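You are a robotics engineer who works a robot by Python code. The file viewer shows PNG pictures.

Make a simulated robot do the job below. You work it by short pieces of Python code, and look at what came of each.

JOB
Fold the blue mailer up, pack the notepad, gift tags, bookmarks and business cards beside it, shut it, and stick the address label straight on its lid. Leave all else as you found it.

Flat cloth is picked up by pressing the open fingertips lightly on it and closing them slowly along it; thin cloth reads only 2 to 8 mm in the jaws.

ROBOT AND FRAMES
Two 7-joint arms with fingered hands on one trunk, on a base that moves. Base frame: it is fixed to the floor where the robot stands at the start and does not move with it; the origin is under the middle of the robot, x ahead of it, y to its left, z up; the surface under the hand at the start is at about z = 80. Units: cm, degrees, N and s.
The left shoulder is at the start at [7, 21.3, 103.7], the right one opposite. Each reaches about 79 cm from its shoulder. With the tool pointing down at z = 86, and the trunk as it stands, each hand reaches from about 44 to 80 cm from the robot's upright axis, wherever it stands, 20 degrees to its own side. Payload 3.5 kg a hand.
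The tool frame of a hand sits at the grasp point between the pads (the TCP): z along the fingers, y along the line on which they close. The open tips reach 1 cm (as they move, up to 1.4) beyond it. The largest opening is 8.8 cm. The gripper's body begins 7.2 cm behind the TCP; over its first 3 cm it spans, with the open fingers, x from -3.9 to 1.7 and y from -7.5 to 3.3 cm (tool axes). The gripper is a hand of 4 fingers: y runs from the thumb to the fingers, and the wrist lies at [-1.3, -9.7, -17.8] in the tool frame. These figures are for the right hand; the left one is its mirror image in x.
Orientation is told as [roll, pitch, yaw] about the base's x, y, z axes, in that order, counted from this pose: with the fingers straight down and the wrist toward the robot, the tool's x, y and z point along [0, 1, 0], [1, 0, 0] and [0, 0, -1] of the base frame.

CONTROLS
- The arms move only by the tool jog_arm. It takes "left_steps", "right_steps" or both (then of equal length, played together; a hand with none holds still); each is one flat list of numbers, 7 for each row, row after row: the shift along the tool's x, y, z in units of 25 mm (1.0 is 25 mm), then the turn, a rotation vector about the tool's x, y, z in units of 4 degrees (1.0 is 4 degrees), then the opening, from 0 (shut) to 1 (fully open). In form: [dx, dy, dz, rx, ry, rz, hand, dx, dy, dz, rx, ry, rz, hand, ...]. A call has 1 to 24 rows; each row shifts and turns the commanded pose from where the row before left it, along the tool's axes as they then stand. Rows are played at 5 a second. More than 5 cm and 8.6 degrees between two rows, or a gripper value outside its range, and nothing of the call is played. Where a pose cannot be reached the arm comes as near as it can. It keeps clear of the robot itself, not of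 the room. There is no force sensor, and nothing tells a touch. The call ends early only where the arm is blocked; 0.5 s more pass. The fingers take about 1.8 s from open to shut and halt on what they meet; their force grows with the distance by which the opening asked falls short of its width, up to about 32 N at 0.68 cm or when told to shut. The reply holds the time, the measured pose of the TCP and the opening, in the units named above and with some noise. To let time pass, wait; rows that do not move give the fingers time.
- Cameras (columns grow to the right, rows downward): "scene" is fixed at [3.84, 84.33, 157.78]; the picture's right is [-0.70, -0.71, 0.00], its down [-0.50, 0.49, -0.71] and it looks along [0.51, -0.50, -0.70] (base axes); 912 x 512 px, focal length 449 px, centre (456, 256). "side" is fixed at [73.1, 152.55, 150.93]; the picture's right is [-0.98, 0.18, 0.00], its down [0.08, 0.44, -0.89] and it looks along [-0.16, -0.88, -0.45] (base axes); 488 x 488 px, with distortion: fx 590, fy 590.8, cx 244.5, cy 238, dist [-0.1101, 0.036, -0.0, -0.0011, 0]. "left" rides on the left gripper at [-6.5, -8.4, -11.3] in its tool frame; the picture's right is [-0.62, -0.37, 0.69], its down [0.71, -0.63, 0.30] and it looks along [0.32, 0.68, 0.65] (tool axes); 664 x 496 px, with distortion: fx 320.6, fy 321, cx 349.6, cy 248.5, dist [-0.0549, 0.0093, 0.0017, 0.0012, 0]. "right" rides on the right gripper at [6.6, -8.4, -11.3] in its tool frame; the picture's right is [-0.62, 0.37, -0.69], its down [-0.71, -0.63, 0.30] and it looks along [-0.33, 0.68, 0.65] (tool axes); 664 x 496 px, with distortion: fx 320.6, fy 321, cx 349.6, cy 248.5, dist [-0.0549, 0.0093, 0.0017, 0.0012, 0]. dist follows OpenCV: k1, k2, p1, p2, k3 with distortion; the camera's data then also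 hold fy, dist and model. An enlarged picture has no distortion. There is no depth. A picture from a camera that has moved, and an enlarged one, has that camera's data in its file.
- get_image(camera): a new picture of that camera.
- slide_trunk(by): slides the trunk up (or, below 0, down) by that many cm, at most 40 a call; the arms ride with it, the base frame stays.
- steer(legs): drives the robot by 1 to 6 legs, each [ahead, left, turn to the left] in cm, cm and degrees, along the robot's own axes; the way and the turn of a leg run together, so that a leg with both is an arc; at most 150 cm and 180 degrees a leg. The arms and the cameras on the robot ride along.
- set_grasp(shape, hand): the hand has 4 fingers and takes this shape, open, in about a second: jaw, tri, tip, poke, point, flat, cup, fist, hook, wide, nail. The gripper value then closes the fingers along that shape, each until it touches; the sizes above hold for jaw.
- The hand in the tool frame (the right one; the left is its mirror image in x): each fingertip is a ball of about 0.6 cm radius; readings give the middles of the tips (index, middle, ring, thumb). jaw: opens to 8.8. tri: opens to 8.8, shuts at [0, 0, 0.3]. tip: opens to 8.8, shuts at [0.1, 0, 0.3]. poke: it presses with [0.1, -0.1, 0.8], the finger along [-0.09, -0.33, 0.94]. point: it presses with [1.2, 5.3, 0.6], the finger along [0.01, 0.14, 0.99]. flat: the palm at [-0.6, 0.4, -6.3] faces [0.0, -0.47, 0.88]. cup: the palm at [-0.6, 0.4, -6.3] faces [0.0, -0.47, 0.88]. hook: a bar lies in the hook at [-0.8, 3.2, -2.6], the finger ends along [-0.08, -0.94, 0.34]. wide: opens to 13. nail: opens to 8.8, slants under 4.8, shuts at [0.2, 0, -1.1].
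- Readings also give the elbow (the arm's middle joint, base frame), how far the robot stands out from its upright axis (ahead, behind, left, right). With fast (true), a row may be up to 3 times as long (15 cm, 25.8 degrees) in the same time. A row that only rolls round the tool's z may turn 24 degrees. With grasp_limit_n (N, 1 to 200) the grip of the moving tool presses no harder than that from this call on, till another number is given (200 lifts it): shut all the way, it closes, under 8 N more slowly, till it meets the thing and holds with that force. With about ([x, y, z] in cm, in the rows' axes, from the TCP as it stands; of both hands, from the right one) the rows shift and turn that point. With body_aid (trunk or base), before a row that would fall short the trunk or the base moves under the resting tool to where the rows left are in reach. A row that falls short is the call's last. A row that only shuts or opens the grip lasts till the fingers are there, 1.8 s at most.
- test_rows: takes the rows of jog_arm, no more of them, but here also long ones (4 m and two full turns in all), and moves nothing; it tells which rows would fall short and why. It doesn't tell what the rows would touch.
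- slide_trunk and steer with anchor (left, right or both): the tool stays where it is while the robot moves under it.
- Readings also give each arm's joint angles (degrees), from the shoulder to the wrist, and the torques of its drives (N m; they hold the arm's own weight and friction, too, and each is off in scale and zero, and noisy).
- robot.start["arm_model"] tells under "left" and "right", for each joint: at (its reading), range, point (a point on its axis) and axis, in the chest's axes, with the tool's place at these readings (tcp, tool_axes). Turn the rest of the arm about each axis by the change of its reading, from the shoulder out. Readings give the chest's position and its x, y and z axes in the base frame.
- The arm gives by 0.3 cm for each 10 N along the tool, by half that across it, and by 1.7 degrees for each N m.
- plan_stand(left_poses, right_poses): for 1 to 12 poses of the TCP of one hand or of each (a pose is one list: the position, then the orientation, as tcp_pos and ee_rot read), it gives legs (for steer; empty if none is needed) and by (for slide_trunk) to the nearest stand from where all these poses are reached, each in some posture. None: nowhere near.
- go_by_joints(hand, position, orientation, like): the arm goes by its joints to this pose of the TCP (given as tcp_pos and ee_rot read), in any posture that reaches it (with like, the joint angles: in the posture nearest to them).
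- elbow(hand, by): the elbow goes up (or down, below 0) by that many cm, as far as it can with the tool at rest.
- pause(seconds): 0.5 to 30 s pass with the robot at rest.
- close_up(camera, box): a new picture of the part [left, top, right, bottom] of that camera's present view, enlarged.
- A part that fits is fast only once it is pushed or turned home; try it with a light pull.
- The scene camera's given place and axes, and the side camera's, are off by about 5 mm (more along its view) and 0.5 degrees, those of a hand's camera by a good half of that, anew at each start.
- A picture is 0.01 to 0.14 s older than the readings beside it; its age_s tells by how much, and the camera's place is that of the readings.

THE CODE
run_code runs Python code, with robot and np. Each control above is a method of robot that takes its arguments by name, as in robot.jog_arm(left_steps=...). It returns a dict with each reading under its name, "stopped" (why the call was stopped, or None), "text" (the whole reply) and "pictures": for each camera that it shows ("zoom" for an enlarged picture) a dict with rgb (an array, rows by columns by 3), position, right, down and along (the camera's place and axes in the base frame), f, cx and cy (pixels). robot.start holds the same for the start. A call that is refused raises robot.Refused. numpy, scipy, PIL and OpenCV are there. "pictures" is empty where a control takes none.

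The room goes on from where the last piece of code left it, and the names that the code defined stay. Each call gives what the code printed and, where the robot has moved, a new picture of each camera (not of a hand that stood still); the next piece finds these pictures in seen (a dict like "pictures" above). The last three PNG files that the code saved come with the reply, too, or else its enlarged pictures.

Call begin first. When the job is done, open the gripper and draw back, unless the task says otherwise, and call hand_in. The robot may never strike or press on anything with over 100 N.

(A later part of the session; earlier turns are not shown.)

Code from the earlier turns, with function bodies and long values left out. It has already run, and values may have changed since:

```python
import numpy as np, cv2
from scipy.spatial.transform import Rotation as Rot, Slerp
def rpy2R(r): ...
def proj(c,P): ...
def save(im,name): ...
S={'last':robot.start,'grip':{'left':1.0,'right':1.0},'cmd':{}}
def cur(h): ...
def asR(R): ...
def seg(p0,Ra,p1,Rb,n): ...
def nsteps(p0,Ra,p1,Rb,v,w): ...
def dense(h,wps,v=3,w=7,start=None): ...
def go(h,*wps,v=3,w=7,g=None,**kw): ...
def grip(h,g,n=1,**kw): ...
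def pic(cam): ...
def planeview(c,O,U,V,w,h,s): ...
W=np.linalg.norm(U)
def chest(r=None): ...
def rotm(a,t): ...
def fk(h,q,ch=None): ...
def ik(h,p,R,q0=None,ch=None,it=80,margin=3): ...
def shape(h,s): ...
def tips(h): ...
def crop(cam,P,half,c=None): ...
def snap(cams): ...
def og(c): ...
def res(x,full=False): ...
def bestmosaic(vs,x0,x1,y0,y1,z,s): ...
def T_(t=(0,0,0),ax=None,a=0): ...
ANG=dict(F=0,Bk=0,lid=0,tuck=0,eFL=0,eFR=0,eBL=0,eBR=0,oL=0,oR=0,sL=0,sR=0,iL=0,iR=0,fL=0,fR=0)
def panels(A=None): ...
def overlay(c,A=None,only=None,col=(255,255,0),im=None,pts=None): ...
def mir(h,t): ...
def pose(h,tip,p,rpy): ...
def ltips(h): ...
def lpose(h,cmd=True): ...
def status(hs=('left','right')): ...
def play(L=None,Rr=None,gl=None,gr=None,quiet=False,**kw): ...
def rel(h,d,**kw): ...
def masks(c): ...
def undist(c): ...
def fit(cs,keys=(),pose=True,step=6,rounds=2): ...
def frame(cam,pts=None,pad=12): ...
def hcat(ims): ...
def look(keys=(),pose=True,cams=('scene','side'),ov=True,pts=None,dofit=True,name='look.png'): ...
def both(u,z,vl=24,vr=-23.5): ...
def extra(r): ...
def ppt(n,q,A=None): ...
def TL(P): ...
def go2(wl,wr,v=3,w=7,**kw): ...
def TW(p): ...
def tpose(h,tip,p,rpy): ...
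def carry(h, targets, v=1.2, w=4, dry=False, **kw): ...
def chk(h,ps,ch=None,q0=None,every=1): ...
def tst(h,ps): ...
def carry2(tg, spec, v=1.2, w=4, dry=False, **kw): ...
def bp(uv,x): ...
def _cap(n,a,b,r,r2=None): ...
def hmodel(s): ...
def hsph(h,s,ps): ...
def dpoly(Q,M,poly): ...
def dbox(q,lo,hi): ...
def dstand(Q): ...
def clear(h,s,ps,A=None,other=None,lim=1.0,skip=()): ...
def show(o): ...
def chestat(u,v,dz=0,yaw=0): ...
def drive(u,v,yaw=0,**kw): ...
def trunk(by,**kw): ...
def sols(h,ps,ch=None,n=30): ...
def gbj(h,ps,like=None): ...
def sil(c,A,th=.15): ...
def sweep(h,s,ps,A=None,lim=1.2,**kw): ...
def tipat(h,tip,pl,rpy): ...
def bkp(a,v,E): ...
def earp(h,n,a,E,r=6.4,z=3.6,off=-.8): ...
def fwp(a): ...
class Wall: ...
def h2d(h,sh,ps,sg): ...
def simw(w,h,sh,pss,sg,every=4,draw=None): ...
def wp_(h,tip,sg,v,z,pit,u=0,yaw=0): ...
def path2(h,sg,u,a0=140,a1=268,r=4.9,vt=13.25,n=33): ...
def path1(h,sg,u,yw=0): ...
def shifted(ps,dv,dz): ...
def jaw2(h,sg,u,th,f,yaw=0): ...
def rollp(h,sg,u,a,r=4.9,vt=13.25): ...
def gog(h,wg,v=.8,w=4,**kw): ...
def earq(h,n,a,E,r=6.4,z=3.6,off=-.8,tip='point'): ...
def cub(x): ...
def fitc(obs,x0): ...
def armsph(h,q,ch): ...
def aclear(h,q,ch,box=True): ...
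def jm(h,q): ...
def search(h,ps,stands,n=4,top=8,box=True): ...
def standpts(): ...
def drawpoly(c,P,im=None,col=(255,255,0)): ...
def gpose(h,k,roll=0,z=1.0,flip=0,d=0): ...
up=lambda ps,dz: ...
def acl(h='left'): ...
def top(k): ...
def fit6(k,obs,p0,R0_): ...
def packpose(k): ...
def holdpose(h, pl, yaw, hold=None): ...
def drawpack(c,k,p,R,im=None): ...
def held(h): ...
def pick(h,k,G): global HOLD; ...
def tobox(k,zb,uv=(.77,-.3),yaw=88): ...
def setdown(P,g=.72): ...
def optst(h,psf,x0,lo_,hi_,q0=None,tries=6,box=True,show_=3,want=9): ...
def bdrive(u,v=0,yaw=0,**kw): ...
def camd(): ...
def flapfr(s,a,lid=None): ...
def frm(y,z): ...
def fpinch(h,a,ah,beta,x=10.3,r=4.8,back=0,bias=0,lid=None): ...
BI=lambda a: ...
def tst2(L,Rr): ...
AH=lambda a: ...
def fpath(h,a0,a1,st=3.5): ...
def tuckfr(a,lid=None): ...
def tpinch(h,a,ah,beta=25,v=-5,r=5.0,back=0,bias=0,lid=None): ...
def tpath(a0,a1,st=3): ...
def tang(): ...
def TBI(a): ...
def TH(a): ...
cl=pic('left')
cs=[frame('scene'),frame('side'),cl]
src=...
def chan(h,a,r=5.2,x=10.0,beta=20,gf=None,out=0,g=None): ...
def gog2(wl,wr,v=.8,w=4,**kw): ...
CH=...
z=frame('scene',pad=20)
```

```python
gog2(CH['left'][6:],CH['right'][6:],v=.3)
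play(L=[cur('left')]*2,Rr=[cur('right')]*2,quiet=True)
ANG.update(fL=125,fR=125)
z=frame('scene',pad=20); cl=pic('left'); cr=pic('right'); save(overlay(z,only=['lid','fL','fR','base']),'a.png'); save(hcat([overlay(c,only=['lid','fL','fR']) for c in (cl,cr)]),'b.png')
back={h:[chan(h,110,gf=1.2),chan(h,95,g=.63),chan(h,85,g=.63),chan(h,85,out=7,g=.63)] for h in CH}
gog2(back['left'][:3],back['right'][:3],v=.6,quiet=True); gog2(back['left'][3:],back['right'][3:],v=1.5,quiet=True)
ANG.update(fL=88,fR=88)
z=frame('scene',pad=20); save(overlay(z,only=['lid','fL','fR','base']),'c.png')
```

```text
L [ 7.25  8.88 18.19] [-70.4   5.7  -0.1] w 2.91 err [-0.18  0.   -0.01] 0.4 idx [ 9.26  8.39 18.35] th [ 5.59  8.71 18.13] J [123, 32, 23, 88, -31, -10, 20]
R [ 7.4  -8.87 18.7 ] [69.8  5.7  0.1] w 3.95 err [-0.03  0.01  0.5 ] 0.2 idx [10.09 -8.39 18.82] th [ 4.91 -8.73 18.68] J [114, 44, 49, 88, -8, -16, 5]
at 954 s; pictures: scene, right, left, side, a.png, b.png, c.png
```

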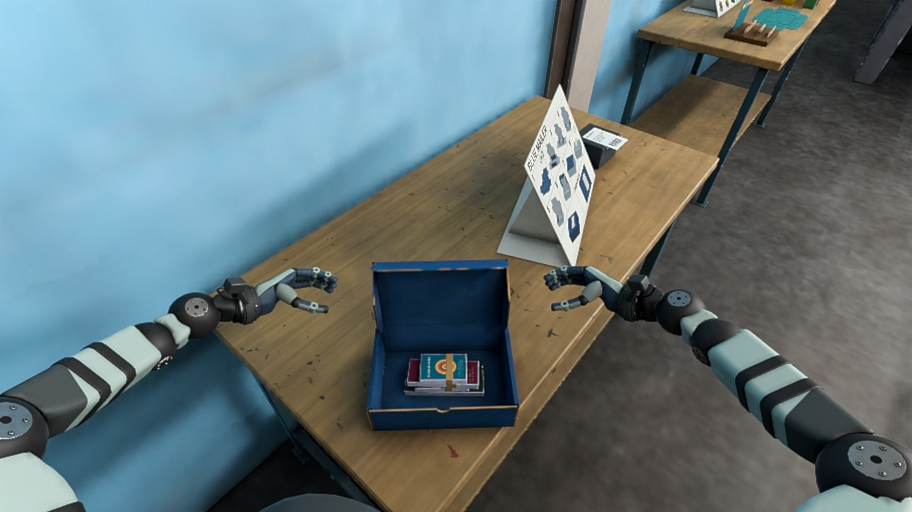

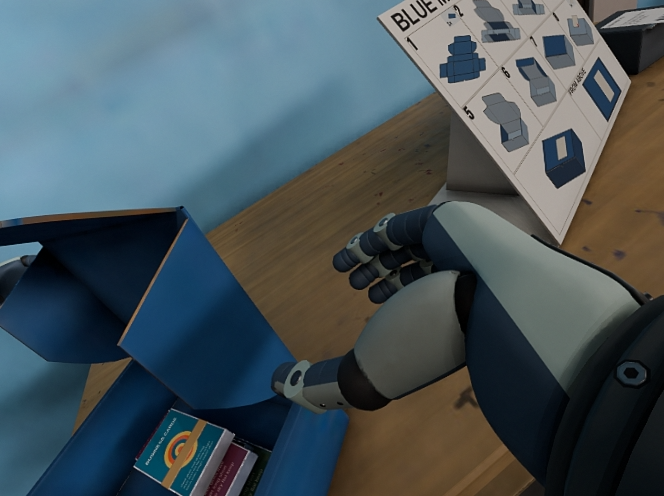

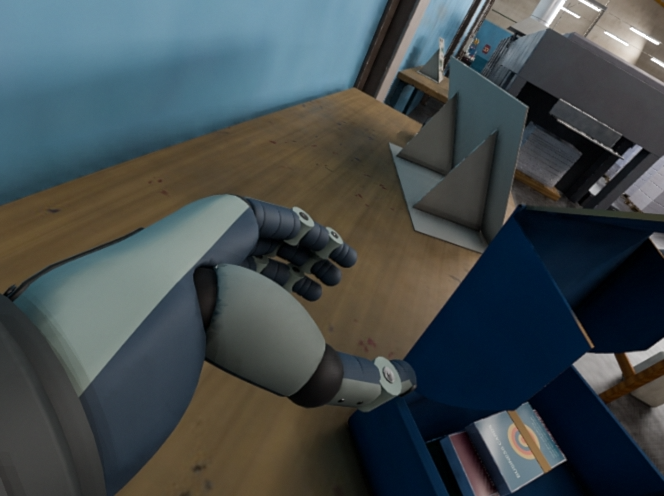

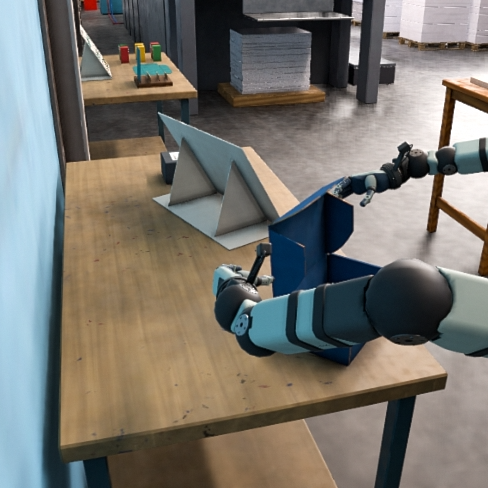

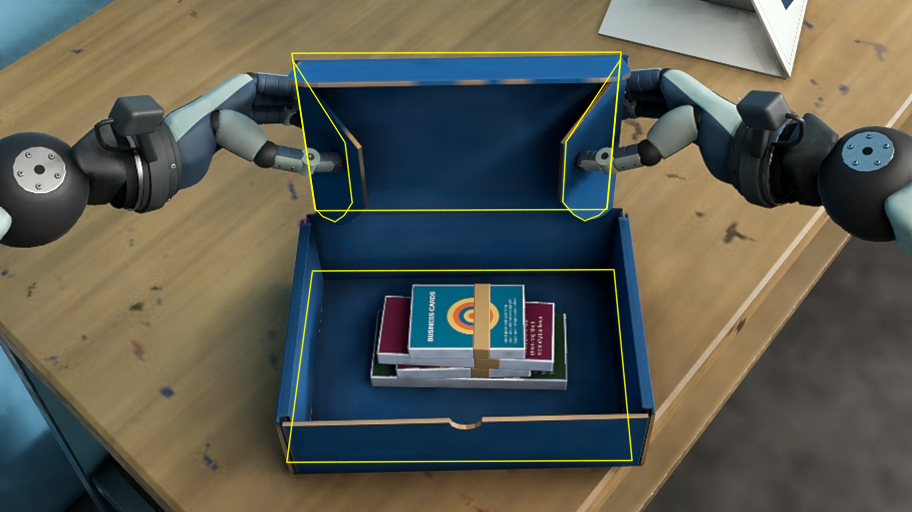

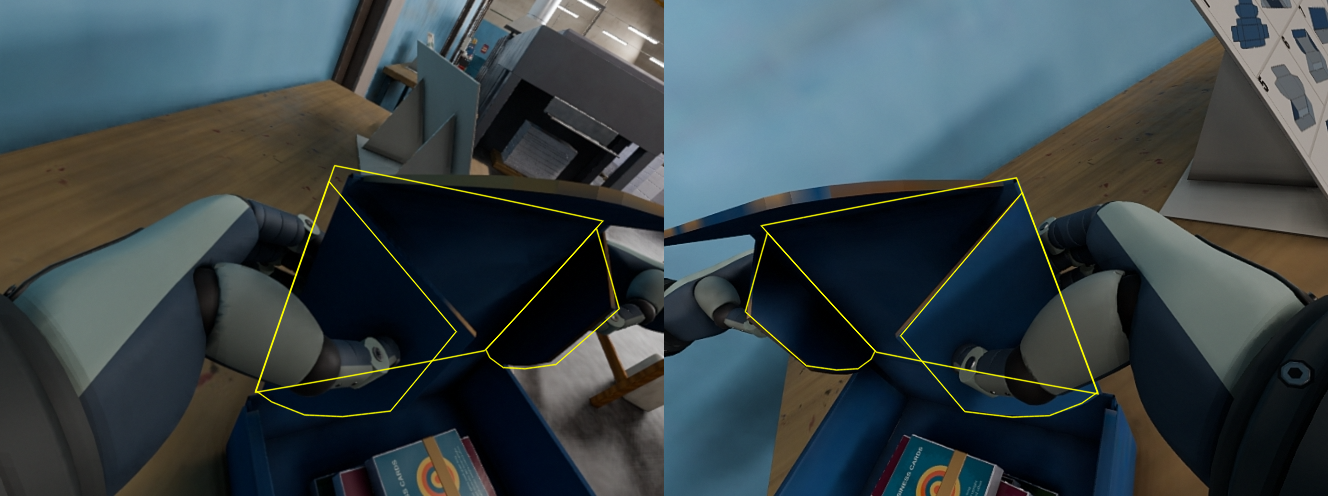

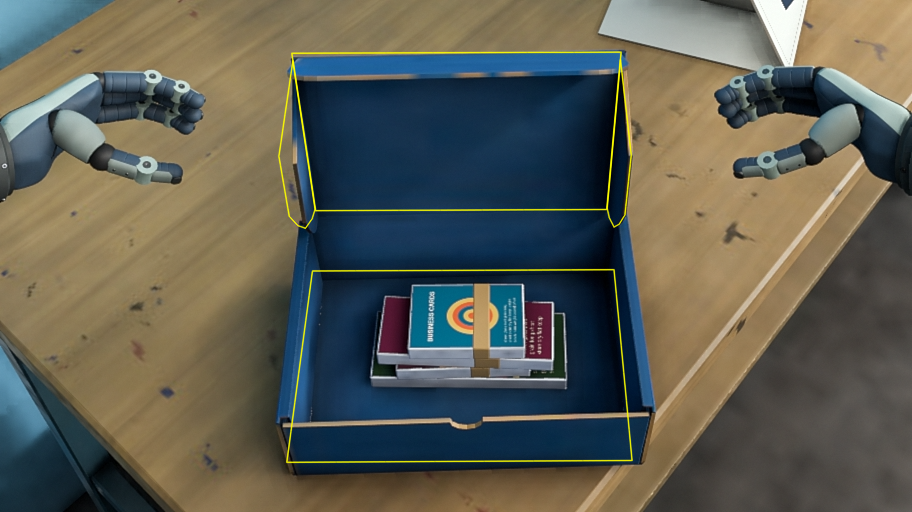

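```python
ANG.update(fL=93,fR=89,lid=-3)
cs=[frame('scene'),frame('side')]; fit(cs[:1],[],pose=True); fit(cs,['lid','tuck'],pose=False); fit(cs[:1],[],pose=True)
cl=pic('left'); cr=pic('right')
def fang(k,c,uv,q):
    best=min((np.linalg.norm(proj(c,W(ppt(k,q,{k:a})))[0]-uv),a) for a in np.arange(40,140,.5)); return best
print(fang('fL',cl,(592,347),[12.8,6.95,0]),fang('fR',cr,(119,343),[12.8,-6.95,0]))
print(fang('fL',cs[0],(0,0),[12.8,6.95,0]))
save(overlay(cs[0]),'a.png'); save(hcat([overlay(c,only=['lid','fL','fR','tuck','s']) for c in (cl,cr)]),'b.png')
```

```text
B [36.76 55.05 80.  ] -42.8 table frame [-2.75  6.3 ] {}
B [36.76 55.05 80.  ] -42.8 table frame [-2.75  6.3 ] {'lid': -3.6, 'tuck': 60.2}
B [36.7  55.09 80.  ] -42.88 table frame [-2.81  6.35] {}
(np.float64(7.552740122851368), np.float64(92.5)) (np.float64(6.244765539502805), np.float64(87.5))
(np.float64(227.68108585257076), np.float64(40.0))
at 954 s; pictures: a.png, b.png
```

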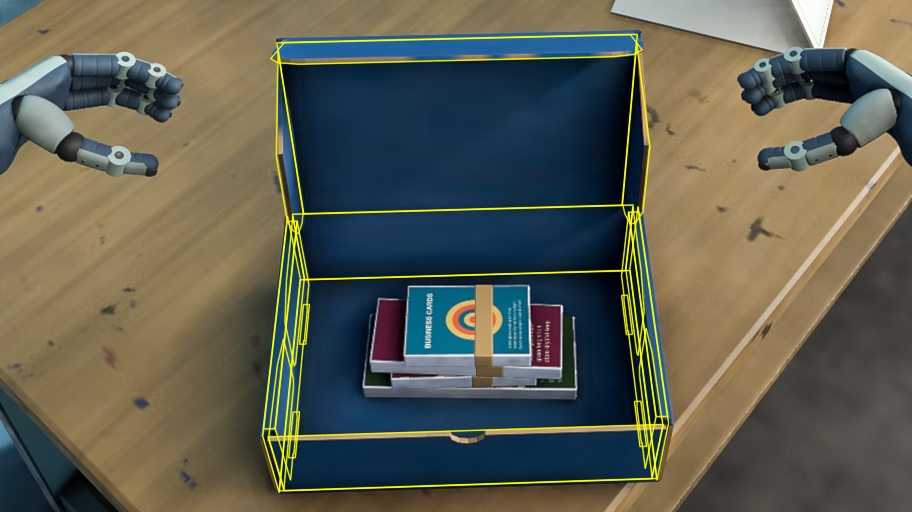

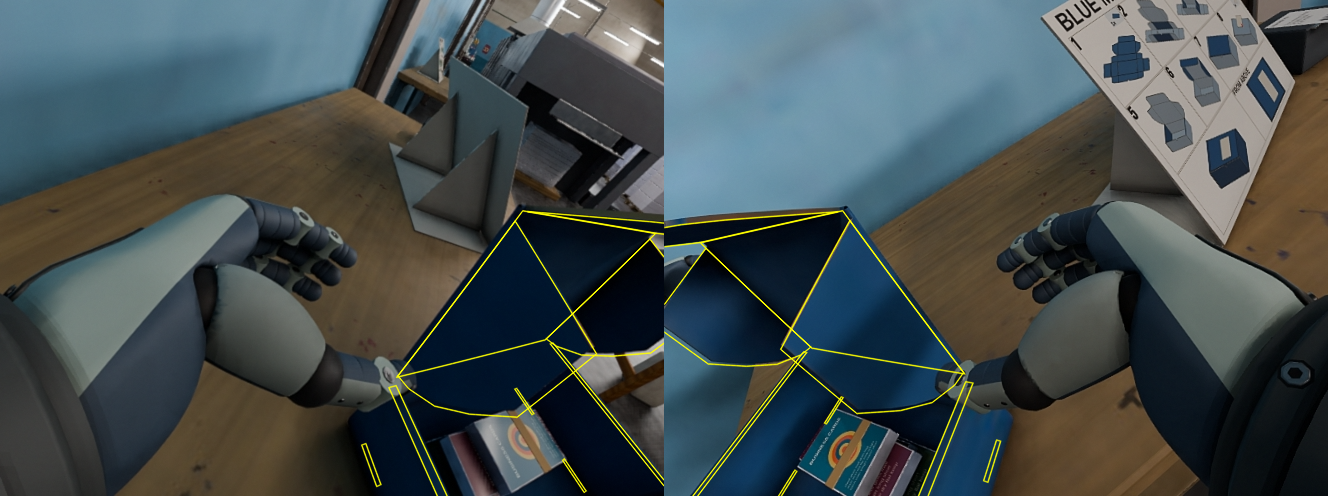

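```python
ANG.update(fL=92,fR=88)
src='''
def tchan(lid,a,r=4.6,v=0,beta=20,tilt=0,gf=None,g=None,out=0,h='right'):
    s=1 if h=='left' else -1; o,f,n=tuckfr(a,lid); _,e,n0=tuckfr(0,lid); _,eh,nh=tuckfr(tilt,lid); b=np.radians(beta)
    th=o+f*r+n*.75+[0,v,0]+e*out; d=-(th-o)@n0
    if g is None: g=float(np.clip(((d+gf)/np.cos(np.radians(tilt))-1.3)/8.7,0,1))
    R=frm(nh,-eh*np.cos(b)-np.array([0,s,0])*np.sin(b)); return (W(th)-R@np.array([0,-.7-4.3*g,.2]),R),g
def bpose(gap=0,v=2.5,z=6,lean=12,yaw=-87):
    R=BR_()@Rot.from_euler('y',lean,degrees=True).as_matrix()@rpy2R([0,0,yaw]); return W([9.1+gap,v+4.2,z])-R@np.array([0,-4.15,.15]),R
'''
open('h17.py','w').write(src); exec(src)
def chb(u,v,yaw,dz=0):
    return W([u,v,chest()[0][2]-80+dz]),BR_()@Rot.from_euler('z',yaw,degrees=True).as_matrix()
print(Lc(chest()[0]),S['last']['robot x, y, heading'][2]-B['yaw'])
Bp=bpose(); print(show(clear('left',.8,Bp,{'lid':50,'tuck':78},lim=4)))
def bestq(h,ps,ch,n=8):
    s=sols(h,ps,ch,n); 
    return (round(jm(h,s[0]).min()),s[0].round().astype(int).tolist()) if s else None
for (u,v,yaw) in [(-55,0,0),(-55,0,-20),(-55,0,-35),(-52,10,-25),(-50,15,-35),(-52,-10,-20)]:
    ch=chb(u,v,yaw); t=TL(ch[0]); print((u,v,yaw),'leg',np.hypot(t[0]+12,t[1]-25).round(1),'B',bestq('left',Bp,ch),'A0',bestq('right',tchan(-3,70,g=.6)[0],ch),'A1',bestq('right',tchan(70,104,g=.5)[0],ch))
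```

```text
[-54.15   2.66  26.74] -2.020000000000003
idxT/Bk:-0.1 idx2/Bk:-0.0 idx3/Bk:-0.0 thT/Bk:0.0 th3/Bk:0.1 idx2/lid:0.1 th2/Bk:0.2 th2/lid:0.2 th3/lid:0.2
(-55, 0, 0) leg 35.5 B None A0 (10, [117, -1, 86, 32, 74, -13, -43]) A1 (4, [42, 26, 85, 122, -80, 24, -168])
(-55, 0, -20) leg 35.5 B (49, [109, 28, 25, 51, -11, -65, -69]) A0 None A1 (14, [56, 8, 73, 106, -70, 30, -148])
(-55, 0, -35) leg 35.5 B (48, [122, 55, 33, 68, 33, -56, -104]) A0 None A1 (16, [64, -7, 65, 93, -63, 32, -130])
(-52, 10, -25) leg 32.3 B (49, [107, 32, 54, 61, 35, -50, -95]) A0 None A1 (24, [56, 25, 76, 117, -60, 22, -141])
(-50, 15, -35) leg 31.4 B (51, [119, 42, 36, 79, 18, -42, -79]) A0 None A1 (29, [50, 27, 87, 115, -42, 15, -134])
(-52, -10, -20) leg 35.7 B (49, [119, 36, 4, 62, -35, -63, -62]) A0 None A1 (11, [44, -10, 76, 96, -73, 28, -161])
at 954 s; pictures: none, as the robot has not moved
```

```python
Bp=bpose(lean=15); print(show(clear('left',.8,Bp,{'lid':50,'tuck':78},lim=4)))
for (u,v,yaw) in [(-52,8,-8),(-51,10,-12),(-50,13,-15),(-49,15,-20)]:
    ch=chb(u,v,yaw); t=TL(ch[0]); print((u,v,yaw),'leg',np.hypot(t[0]+12,t[1]-25).round(1),'B',bestq('left',Bp,ch))
    for be in (20,35):
        print('   ',be,[bestq('right',tchan(l,a,g=.55,beta=be,tilt=tl,v=vv)[0],ch,6) for l,a,tl,vv in ((-3,70,12,-1),(50,78,0,-1),(70,104,0,-1))])
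```

```text
idxT/Bk:-0.1 thT/Bk:0.0 idx2/Bk:0.1 idx3/Bk:0.1 th3/Bk:0.2 idx2/lid:0.2 th2/Bk:0.3 th2/lid:0.3 th3/lid:0.3
(-52, 8, -8) leg 32.1 B (9, [91, -4, 39, 11, 0, -82, -68])
    20 [(28, [142, 8, 38, 81, 19, -19, -1]), (3, [87, 41, 65, 141, -62, 65, -127]), None]
    35 [(32, [138, 17, 39, 84, 8, -17, 2]), (6, [79, 56, 79, 138, -27, 43, -93]), (17, [61, 46, 66, 125, -67, 12, -129])]
(-51, 10, -12) leg 31.3 B (29, [101, 6, 32, 38, -16, -67, -54])
    20 [(20, [147, -3, 20, 80, -6, -22, 13]), (4, [144, -18, 32, 140, 70, 81, 78]), (13, [22, 38, 111, 131, -46, 16, -156])]
    35 [(37, [133, 19, 49, 82, 14, -18, -5]), (8, [103, 50, 51, 136, -40, 40, -87]), (19, [63, 46, 65, 125, -63, 10, -125])]
(-50, 13, -15) leg 30.9 B (32, [105, 9, 35, 48, -5, -61, -61])
    20 [(37, [126, 17, 72, 75, 47, -13, -28]), (4, [141, -18, 28, 140, 79, 88, 88]), (13, [39, 45, 92, 131, -56, 16, -148])]
    35 [(48, [121, 25, 72, 79, 34, -16, -22]), (9, [123, 35, 20, 135, -61, 36, -79]), (19, [57, 51, 74, 125, -54, 5, -122])]
(-49, 15, -20) leg 30.5 B (40, [108, 17, 42, 58, 11, -54, -71])
    20 [(19, [111, 13, 100, 66, 65, -1, -46]), (5, [70, 51, 98, 139, -8, 51, -95]), (7, [69, 38, 54, 128, -77, 19, -138])]
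    35 [(13, [141, -10, -2, 72, -46, -14, 33]), (12, [126, 24, 13, 132, -68, 33, -73]), (22, [67, 48, 63, 122, -58, 4, -116])]
at 954 s; pictures: none, as the robot has not moved
```

```python
go2([pose('left','tcp',[6,30,22],[-50,0,-15])],[pose('right','tcp',[-2,-24,29],[50,-5,0])],v=2.5,w=6,quiet=True)
bdrive(-50.5,12,-19,anchor='both'); status()
BE=40
def cpath(l0,l1,a0,a1,t0,t1,g=.62,n=None,**kw):
    n=n or int(abs(l1-l0)/2.5)+1
    return [tchan(l0+(l1-l0)*t,a0+(a1-a0)*t,tilt=t0+(t1-t0)*t,g=g,beta=BE,v=-.5,**kw)[0] for t in np.linspace(0,1,n+1)[1:]]
a_app=[tchan(-3.6,60,tilt=14,g=.62,beta=BE,v=-.5,out=5)[0],tchan(-3.6,60,tilt=14,g=.62,beta=BE,v=-.5,out=.6)[0]]
c1_=cpath(-3.6,8,62,72,14,10); c2_=cpath(8,50,72,78,10,0); c3_=cpath(50,50,78,100,0,0,n=4); c4_=cpath(50,70,100,104,0,0,g=.55)
tst('right',a_app+c1_[-1:]+c2_[::2]+c3_+c4_[::2])
sweep('right',.62,dense('right',a_app),lim=3)
for p,l,a in ((c1_[-1],8,72),(c2_[-1],50,78),(c3_[-1],50,100),(c4_[-1],70,104)): print(l,a,show(clear('right',.6,p,{'lid':l,'tuck':a},lim=3)))
```

```text
drive None  [-27.94  51.91] -66.7
in box frame [-50.6   12.14] -19.0
L [ 5.65 29.88 21.98] [-50.3   0.  -15. ] w 5.47 err [-0.35 -0.12 -0.02] 0.3 idx [ 8.75 28.43 22.16] th [ 2.27 30.49 21.75] J [170, 43, -33, 102, -39, -34, 0]
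R [ -2.09 -24.15  29.17] [49.8 -5.1 -0.3] w 5.4 err [-0.09 -0.15  0.17] 0.4 idx [  1.1  -23.62  29.62] th [ -5.6  -24.02  28.77] J [135, 49, 43, 81, 6, -47, -17]
right every row is in reach
right clear: thT/tuck:0.5 th3/tuck:0.9 th2/tuck:1.3 th1/tuck:2.8
8 72 thT/tuck:0.1 th3/tuck:0.5 th2/tuck:1.0 ringT/lid:2.5 ringT/tuck:2.5 th1/tuck:2.8 midT/lid:2.9 midT/tuck:2.9
50 78 thT/tuck:0.0 th3/tuck:0.6 th2/tuck:1.2 ringT/lid:1.5 ringT/tuck:1.5 midT/lid:1.7 midT/tuck:1.7 ring2/lid:2.1 ring3/lid:2.1
50 100 thT/tuck:0.0 th3/tuck:0.6 idxT/lid:1.1 idxT/tuck:1.1 midT/lid:1.2 ringT/lid:1.2 th2/tuck:1.2 midT/tuck:1.3 ring2/lid:1.5
70 104 thT/tuck:0.1 th3/F:0.7 thT/F:0.7 th3/tuck:0.7 idxT/lid:0.9 midT/lid:0.9 ringT/lid:0.9 idxT/tuck:0.9 th2/F:1.0
at 961 s; pictures: scene, right, left, side
```

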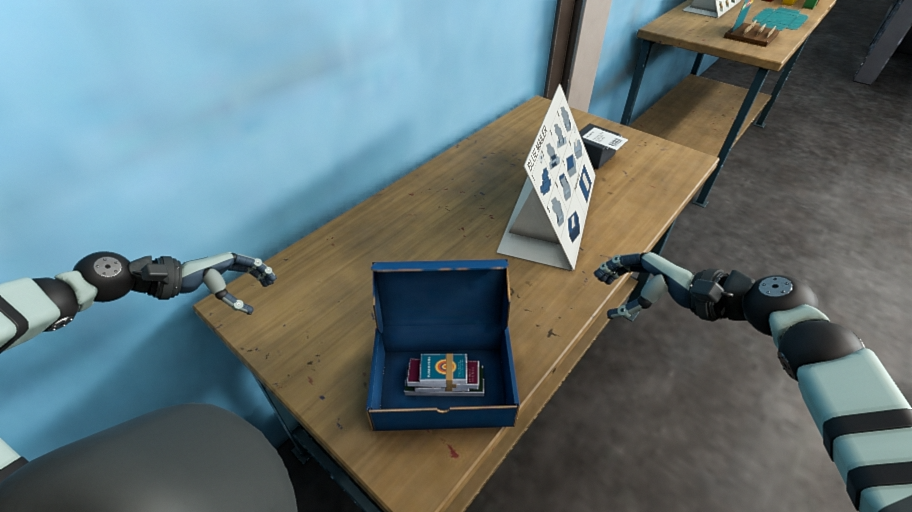

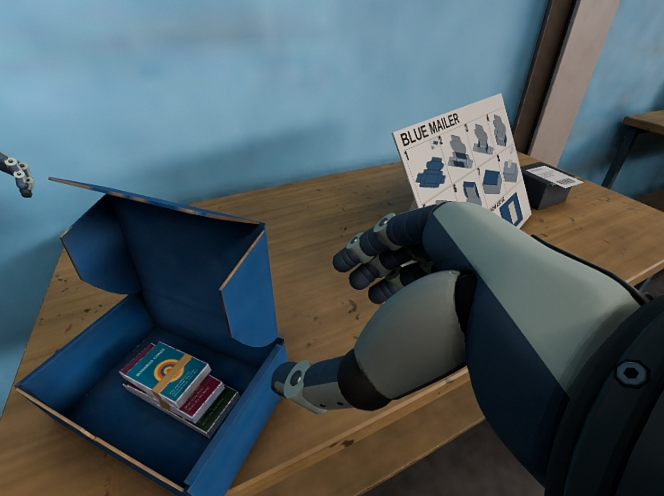

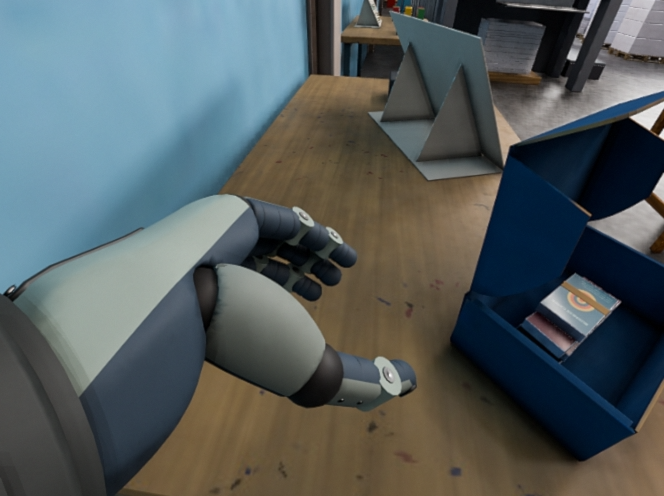

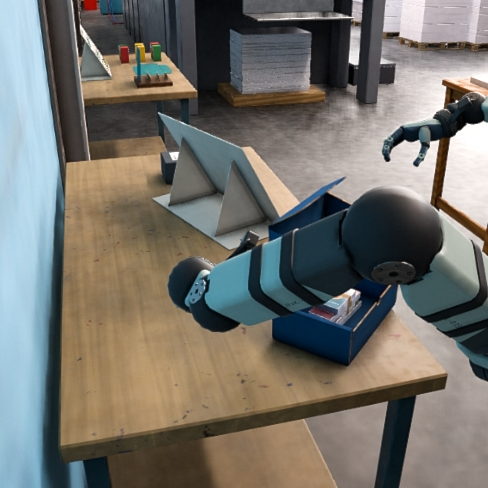

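```python
go('left',pose('left','tcp',[-1,28,15],[-55,0,-20]),quiet=True)
go('right',(a_app[0][0]+BR_()@[0,-12,1],a_app[0][1]),a_app[0],v=2.5,w=6,g=.62,quiet=True); go('right',a_app[1],v=1,quiet=True)
play(Rr=dense('right',c1_[:1],v=.4)+c1_[1:]+c2_[:10])
ANG.update(lid=33,tuck=75)
def views(keys=None,only=('lid','fL','fR','tuck','F','base')):
    z=frame('scene',pad=20); cl=pic('left'); cr=pic('right')
    if keys: fit([z,cl],keys,pose=False)
    save(overlay(z,only=only),'a.png'); save(hcat([overlay(c,only=only) for c in (cl,cr)]),'b.png'); return z,cl,cr
_=views()
```

```text
R [-1.7  -0.91 23.3 ] [ 39.7 -35.   -0.5] w 5.55 err [-0.03 -0.28  0.2 ] 0.7 idx [ 0.9  -0.37 25.2 ] th [-4.3  -0.75 21.18] J [129, 35, 46, 122, -14, 25, -35]
at 971 s; pictures: scene, right, left, side, a.png, b.png
```

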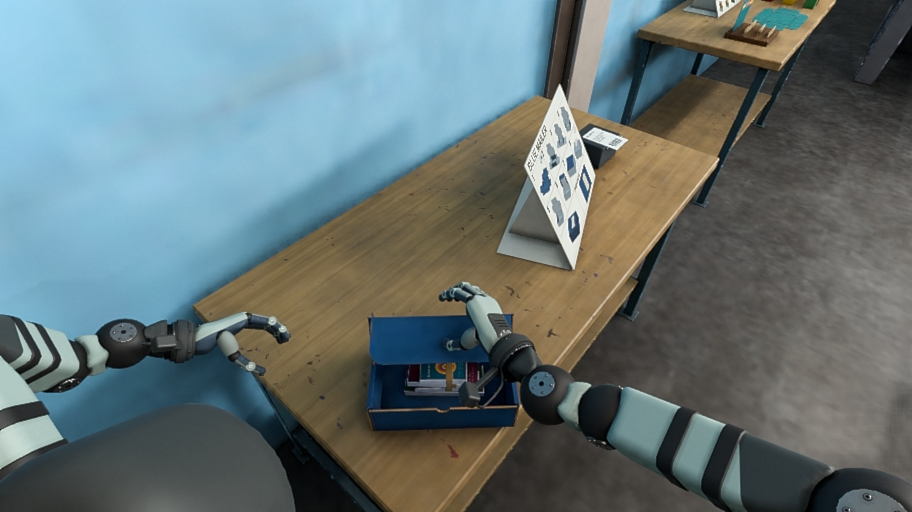

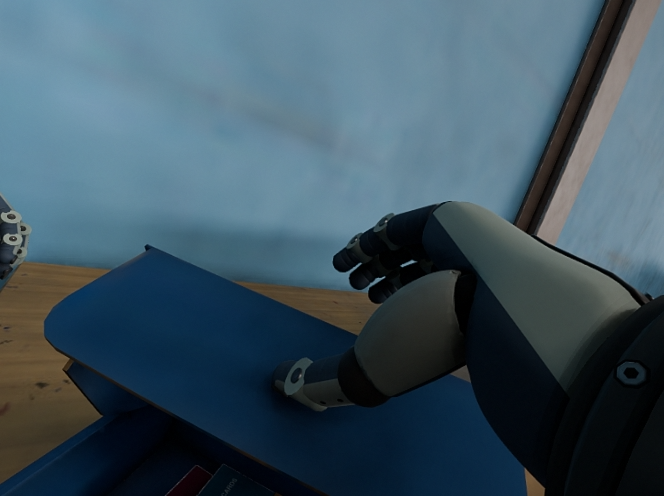

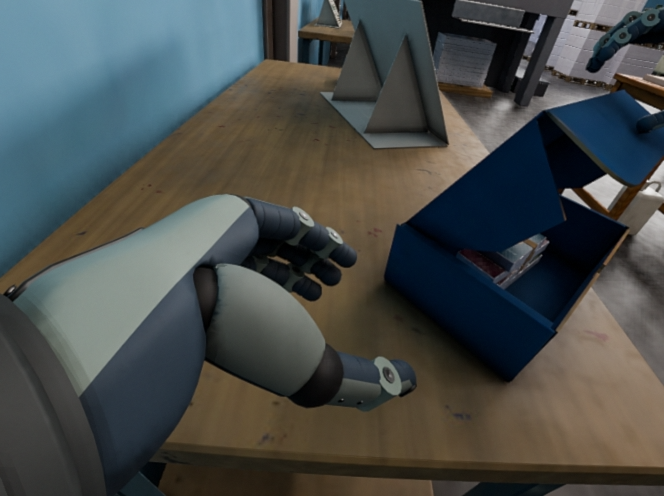

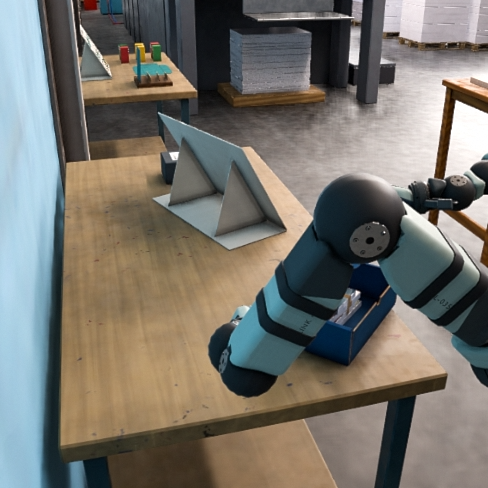

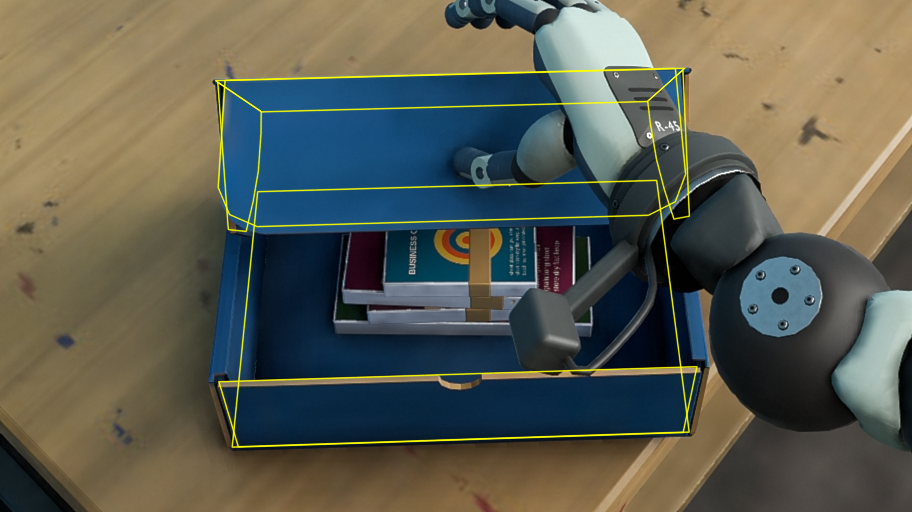

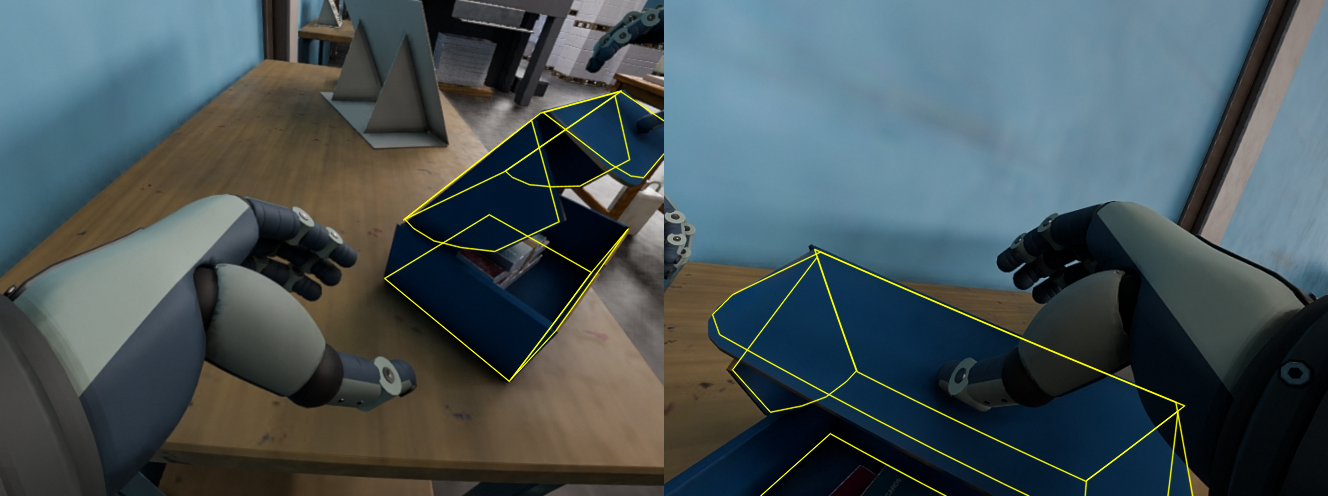

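```python
play(Rr=c2_[10:]); ANG.update(lid=50,tuck=78)
z,cl,cr=views(); save(z['rgb'],'c.png')
```

```text
R [-5.39 -0.88 19.16] [ 39.7 -48.   -0.2] w 5.37 err [ 0.04 -0.25  0.07] 0.5 idx [-3.28 -0.32 21.6 ] th [-7.66 -0.77 16.44] J [111, 40, 42, 130, -43, 30, -75]
at 973 s; pictures: scene, right, side, a.png, b.png, c.png
```

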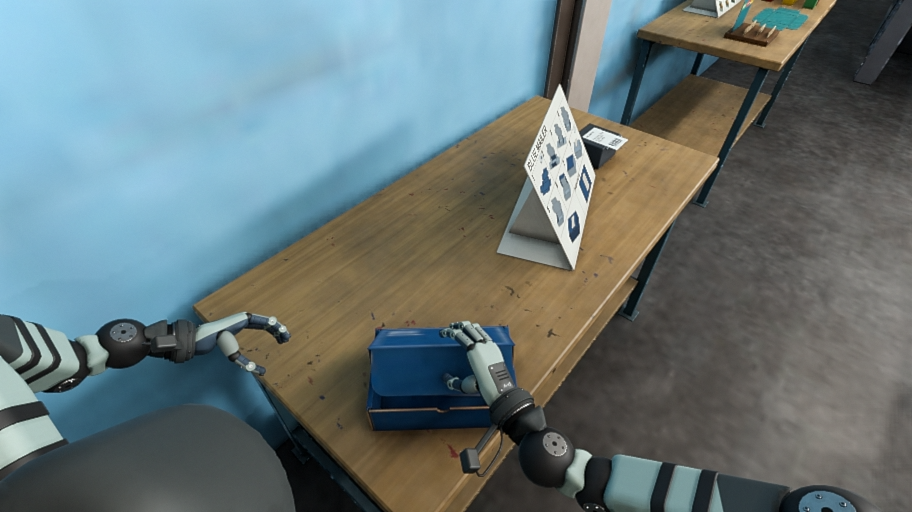

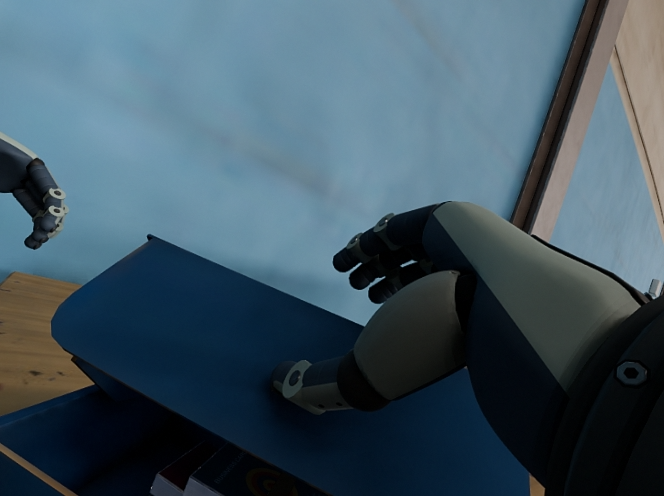

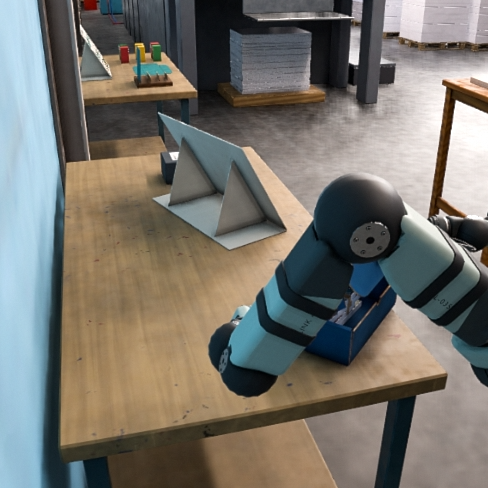

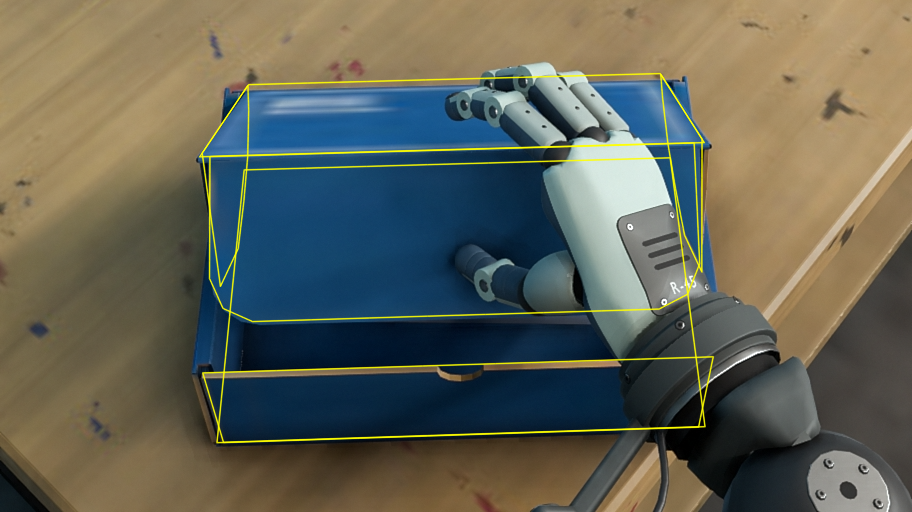

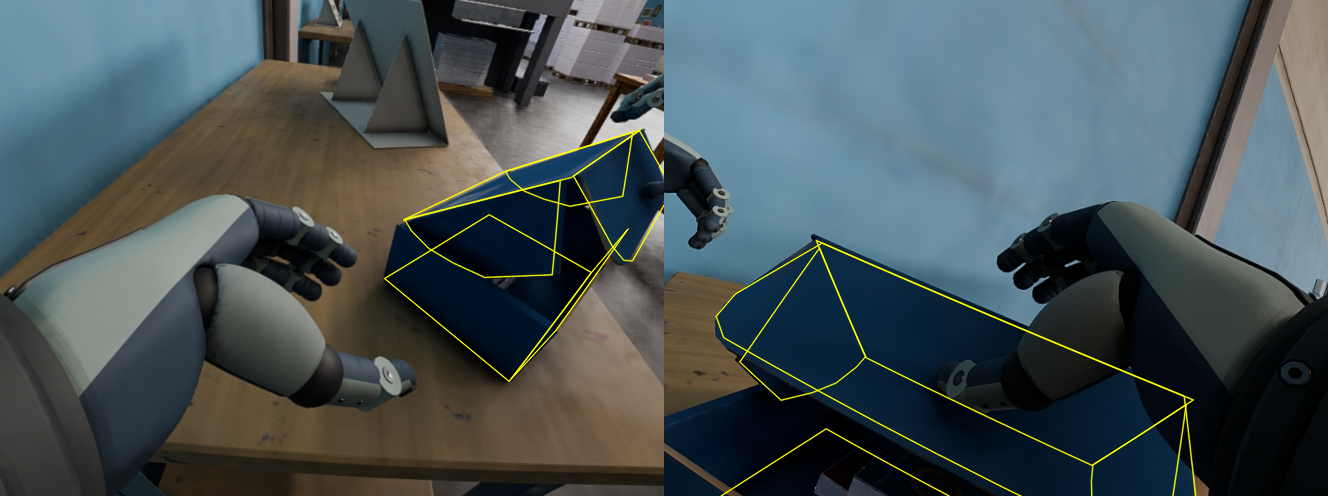

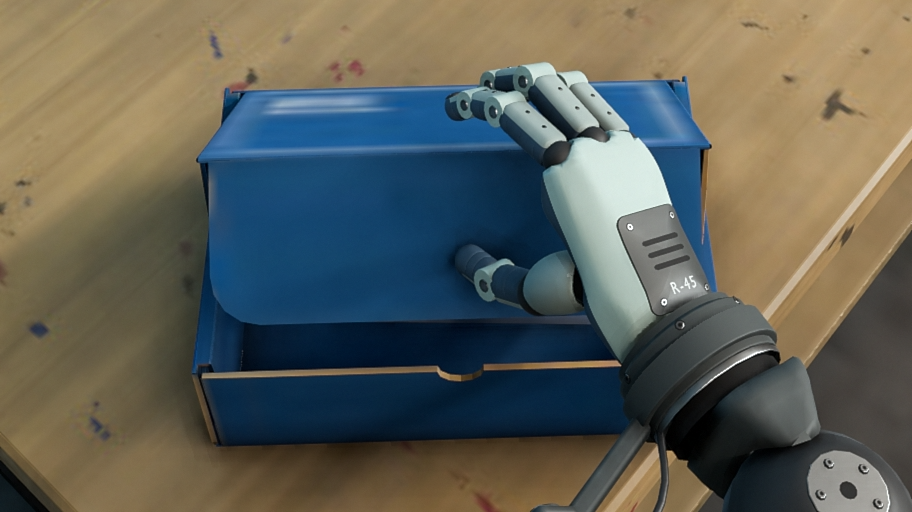

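```python
b2=bpose(gap=2,lean=15,v=.5); b1=up(b2,9); b0=pose('left','tcp',[11,24,17],[-25,0,-65]); b3=bpose(gap=.15,lean=15,v=.5)
ps=dense('left',[b0,b1,b2,b3]); tst('left',ps); sweep('left',.8,ps[:-1],lim=3,other=('right',.62,cur('right'))); q=chk('left',ps); print(aclear('left',q,chest()))
```

```text
left every row is in reach
left clear: idxT/Bk:1.9 thT/Bk:2.0 idxT/lid:2.0 idx2/Bk:2.1 idx3/Bk:2.1 idx2/lid:2.1 idx3/lid:2.1 thT/lid:2.1 th3/Bk:2.2
left worst 0.04 min [ 93.   7. -40.  20. -67. -78. -27.] max [152.  37.  30. 107. -41. -27.  -5.]
{'stand': (30.3, 'j6'), 'wall': (29.3, 'j5'), 'table': (18.0, 'j5'), 'disp': (76.7, 'j6'), 'box': (7.7, 'fore')}
at 973 s; pictures: scene, side
```

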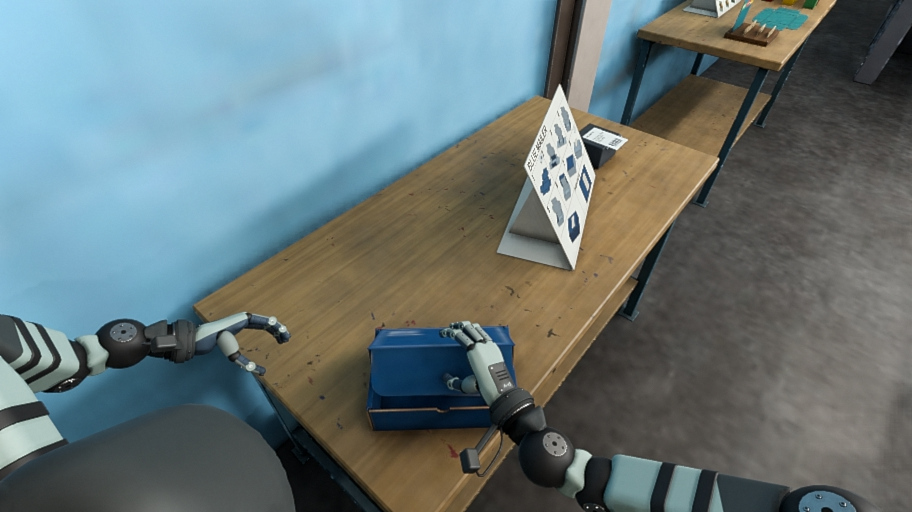

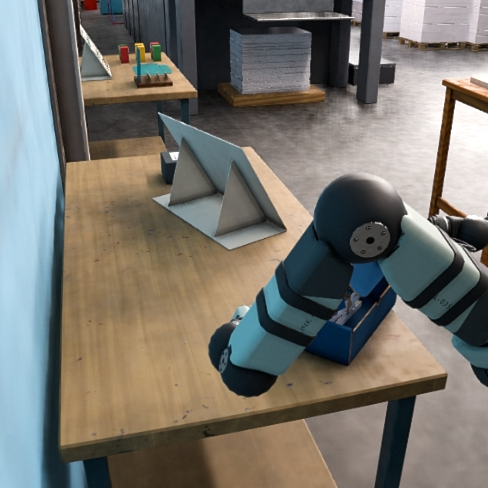

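```python
b2=bpose(gap=1.6,lean=13,v=1.2); b1=up(b2,9); b3=bpose(gap=.15,lean=13,v=1.2)
go('left',b0,b1,v=2.5,w=6,g=.8,quiet=True); acl()
go('left',b2,v=1.5,quiet=True); go('left',b3,v=.5); acl(); print(ltips('left'))
z,cl,cr=views()
```

```text
arm [108, 10, 19, 33, -52, -67, -17] {'box': (13.0, 'fore')} chest z 106.77
L [9.36 0.88 6.21] [-13.1   0.4 -86.9] w 6.94 err [-0.14 -0.38  0.11] 0.3 idx [ 8.95 -3.29  5.99] th [9.01 5.02 5.95] J [104, 6, 1, 38, -61, -47, -16]
arm [104, 6, 1, 38, -61, -47, -16] {'box': (9.4, 'fore')} chest z 106.78
[[ 8.95 -3.29  5.99]
 [10.41 -3.17  5.71]
 [11.82 -3.23  5.63]
 [ 9.01  5.02  5.95]]
at 980 s; pictures: scene, left, side, a.png, b.png
```

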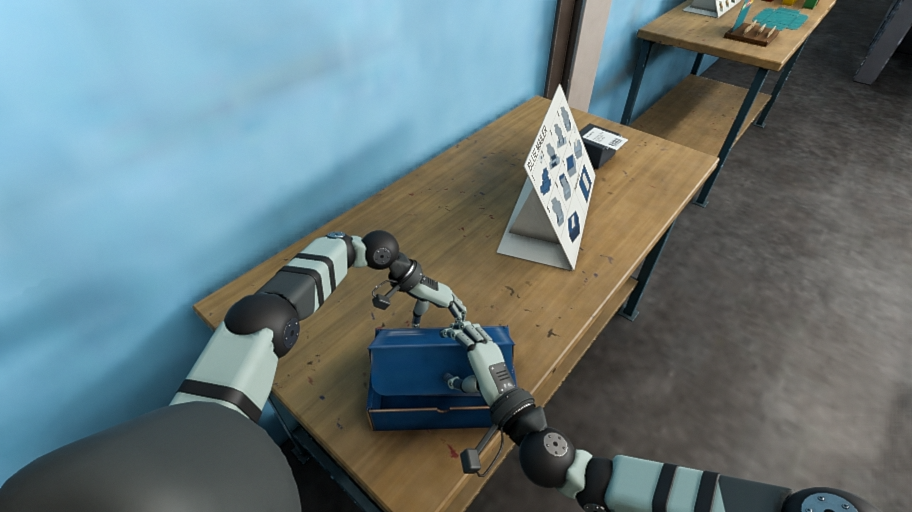

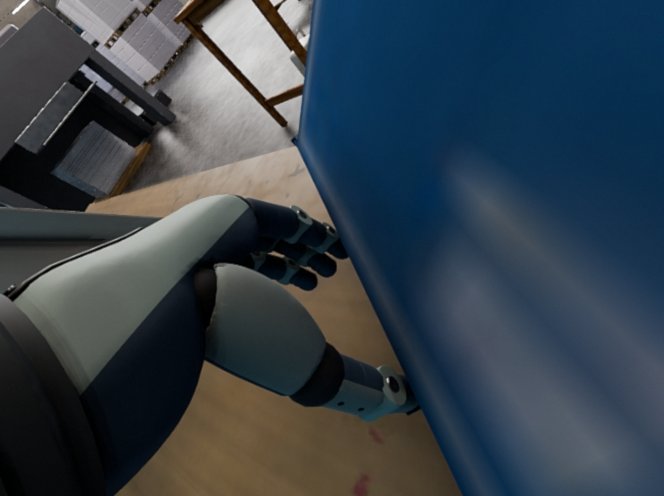

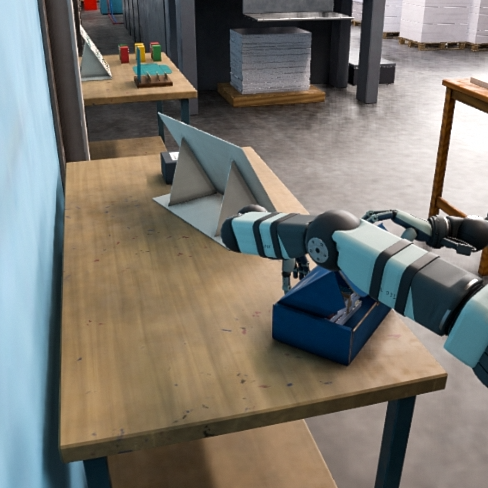

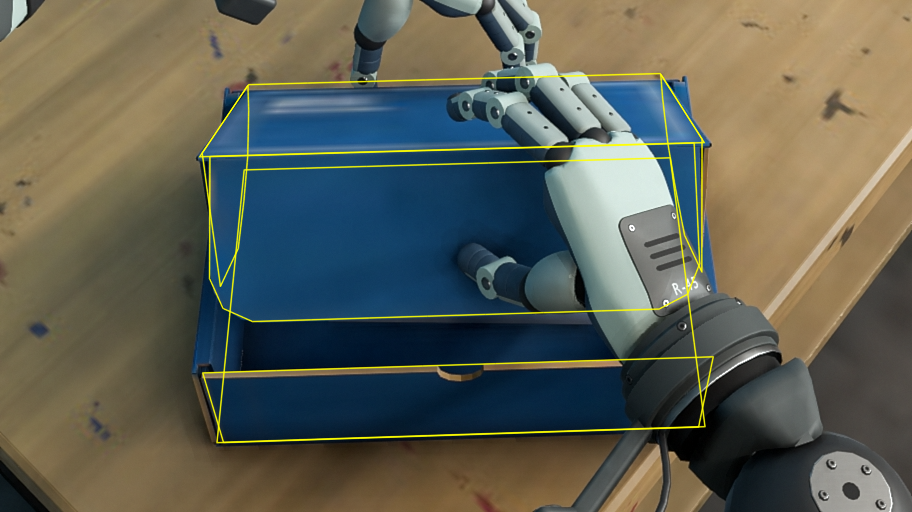

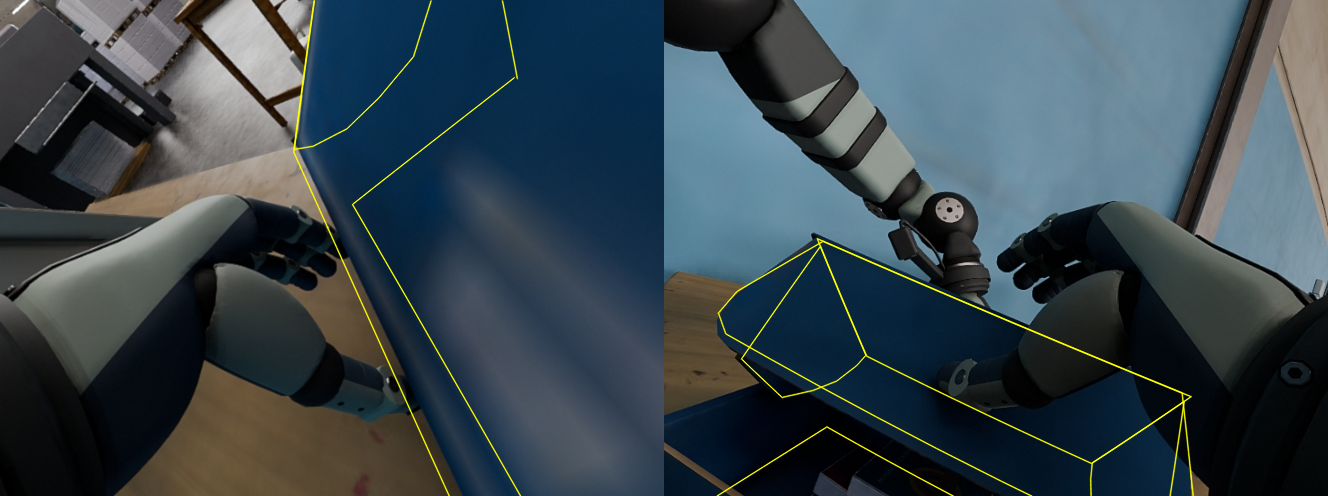

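```python
TC=lambda l,a,g,out=0,tilt=0,r=4.6: tchan(l,a,g=g,beta=BE,v=-.5,out=out,tilt=tilt,r=r)
gog('right',[TC(53,88,.62,-.05),TC(57,96,.56,-.15),TC(61,101,.51,-.2)],v=.35)
ANG.update(lid=61,tuck=101,Bk=88.5)
def views2(only=('lid','fL','fR','tuck','F','base')):
    z=frame('scene',pad=15); zs=frame('side',pts=[[-9,13,0],[-9,13,17],[9,13,9],[-9,-5,8],[9,13,0]],pad=8); cr=pic('right')
    save(hcat([overlay(z,only=only),overlay(zs,only=only)]),'a.png'); save(hcat([z['rgb'],zs['rgb']]),'b.png'); save(overlay(cr,only=only),'c.png'); return z,zs,cr
z,zs,cr=views2()
```

```text
R [-6.05 -0.99 14.66] [ 39.8 -58.8  -0. ] w 4.66 err [-0.1  -0.36  0.14] 0.4 idx [-4.58 -0.39 17.3 ] th [-7.54 -0.76 12.07] J [91, 38, 43, 124, -63, 19, -100]
at 984 s; pictures: scene, right, side, a.png, b.png, c.png
```

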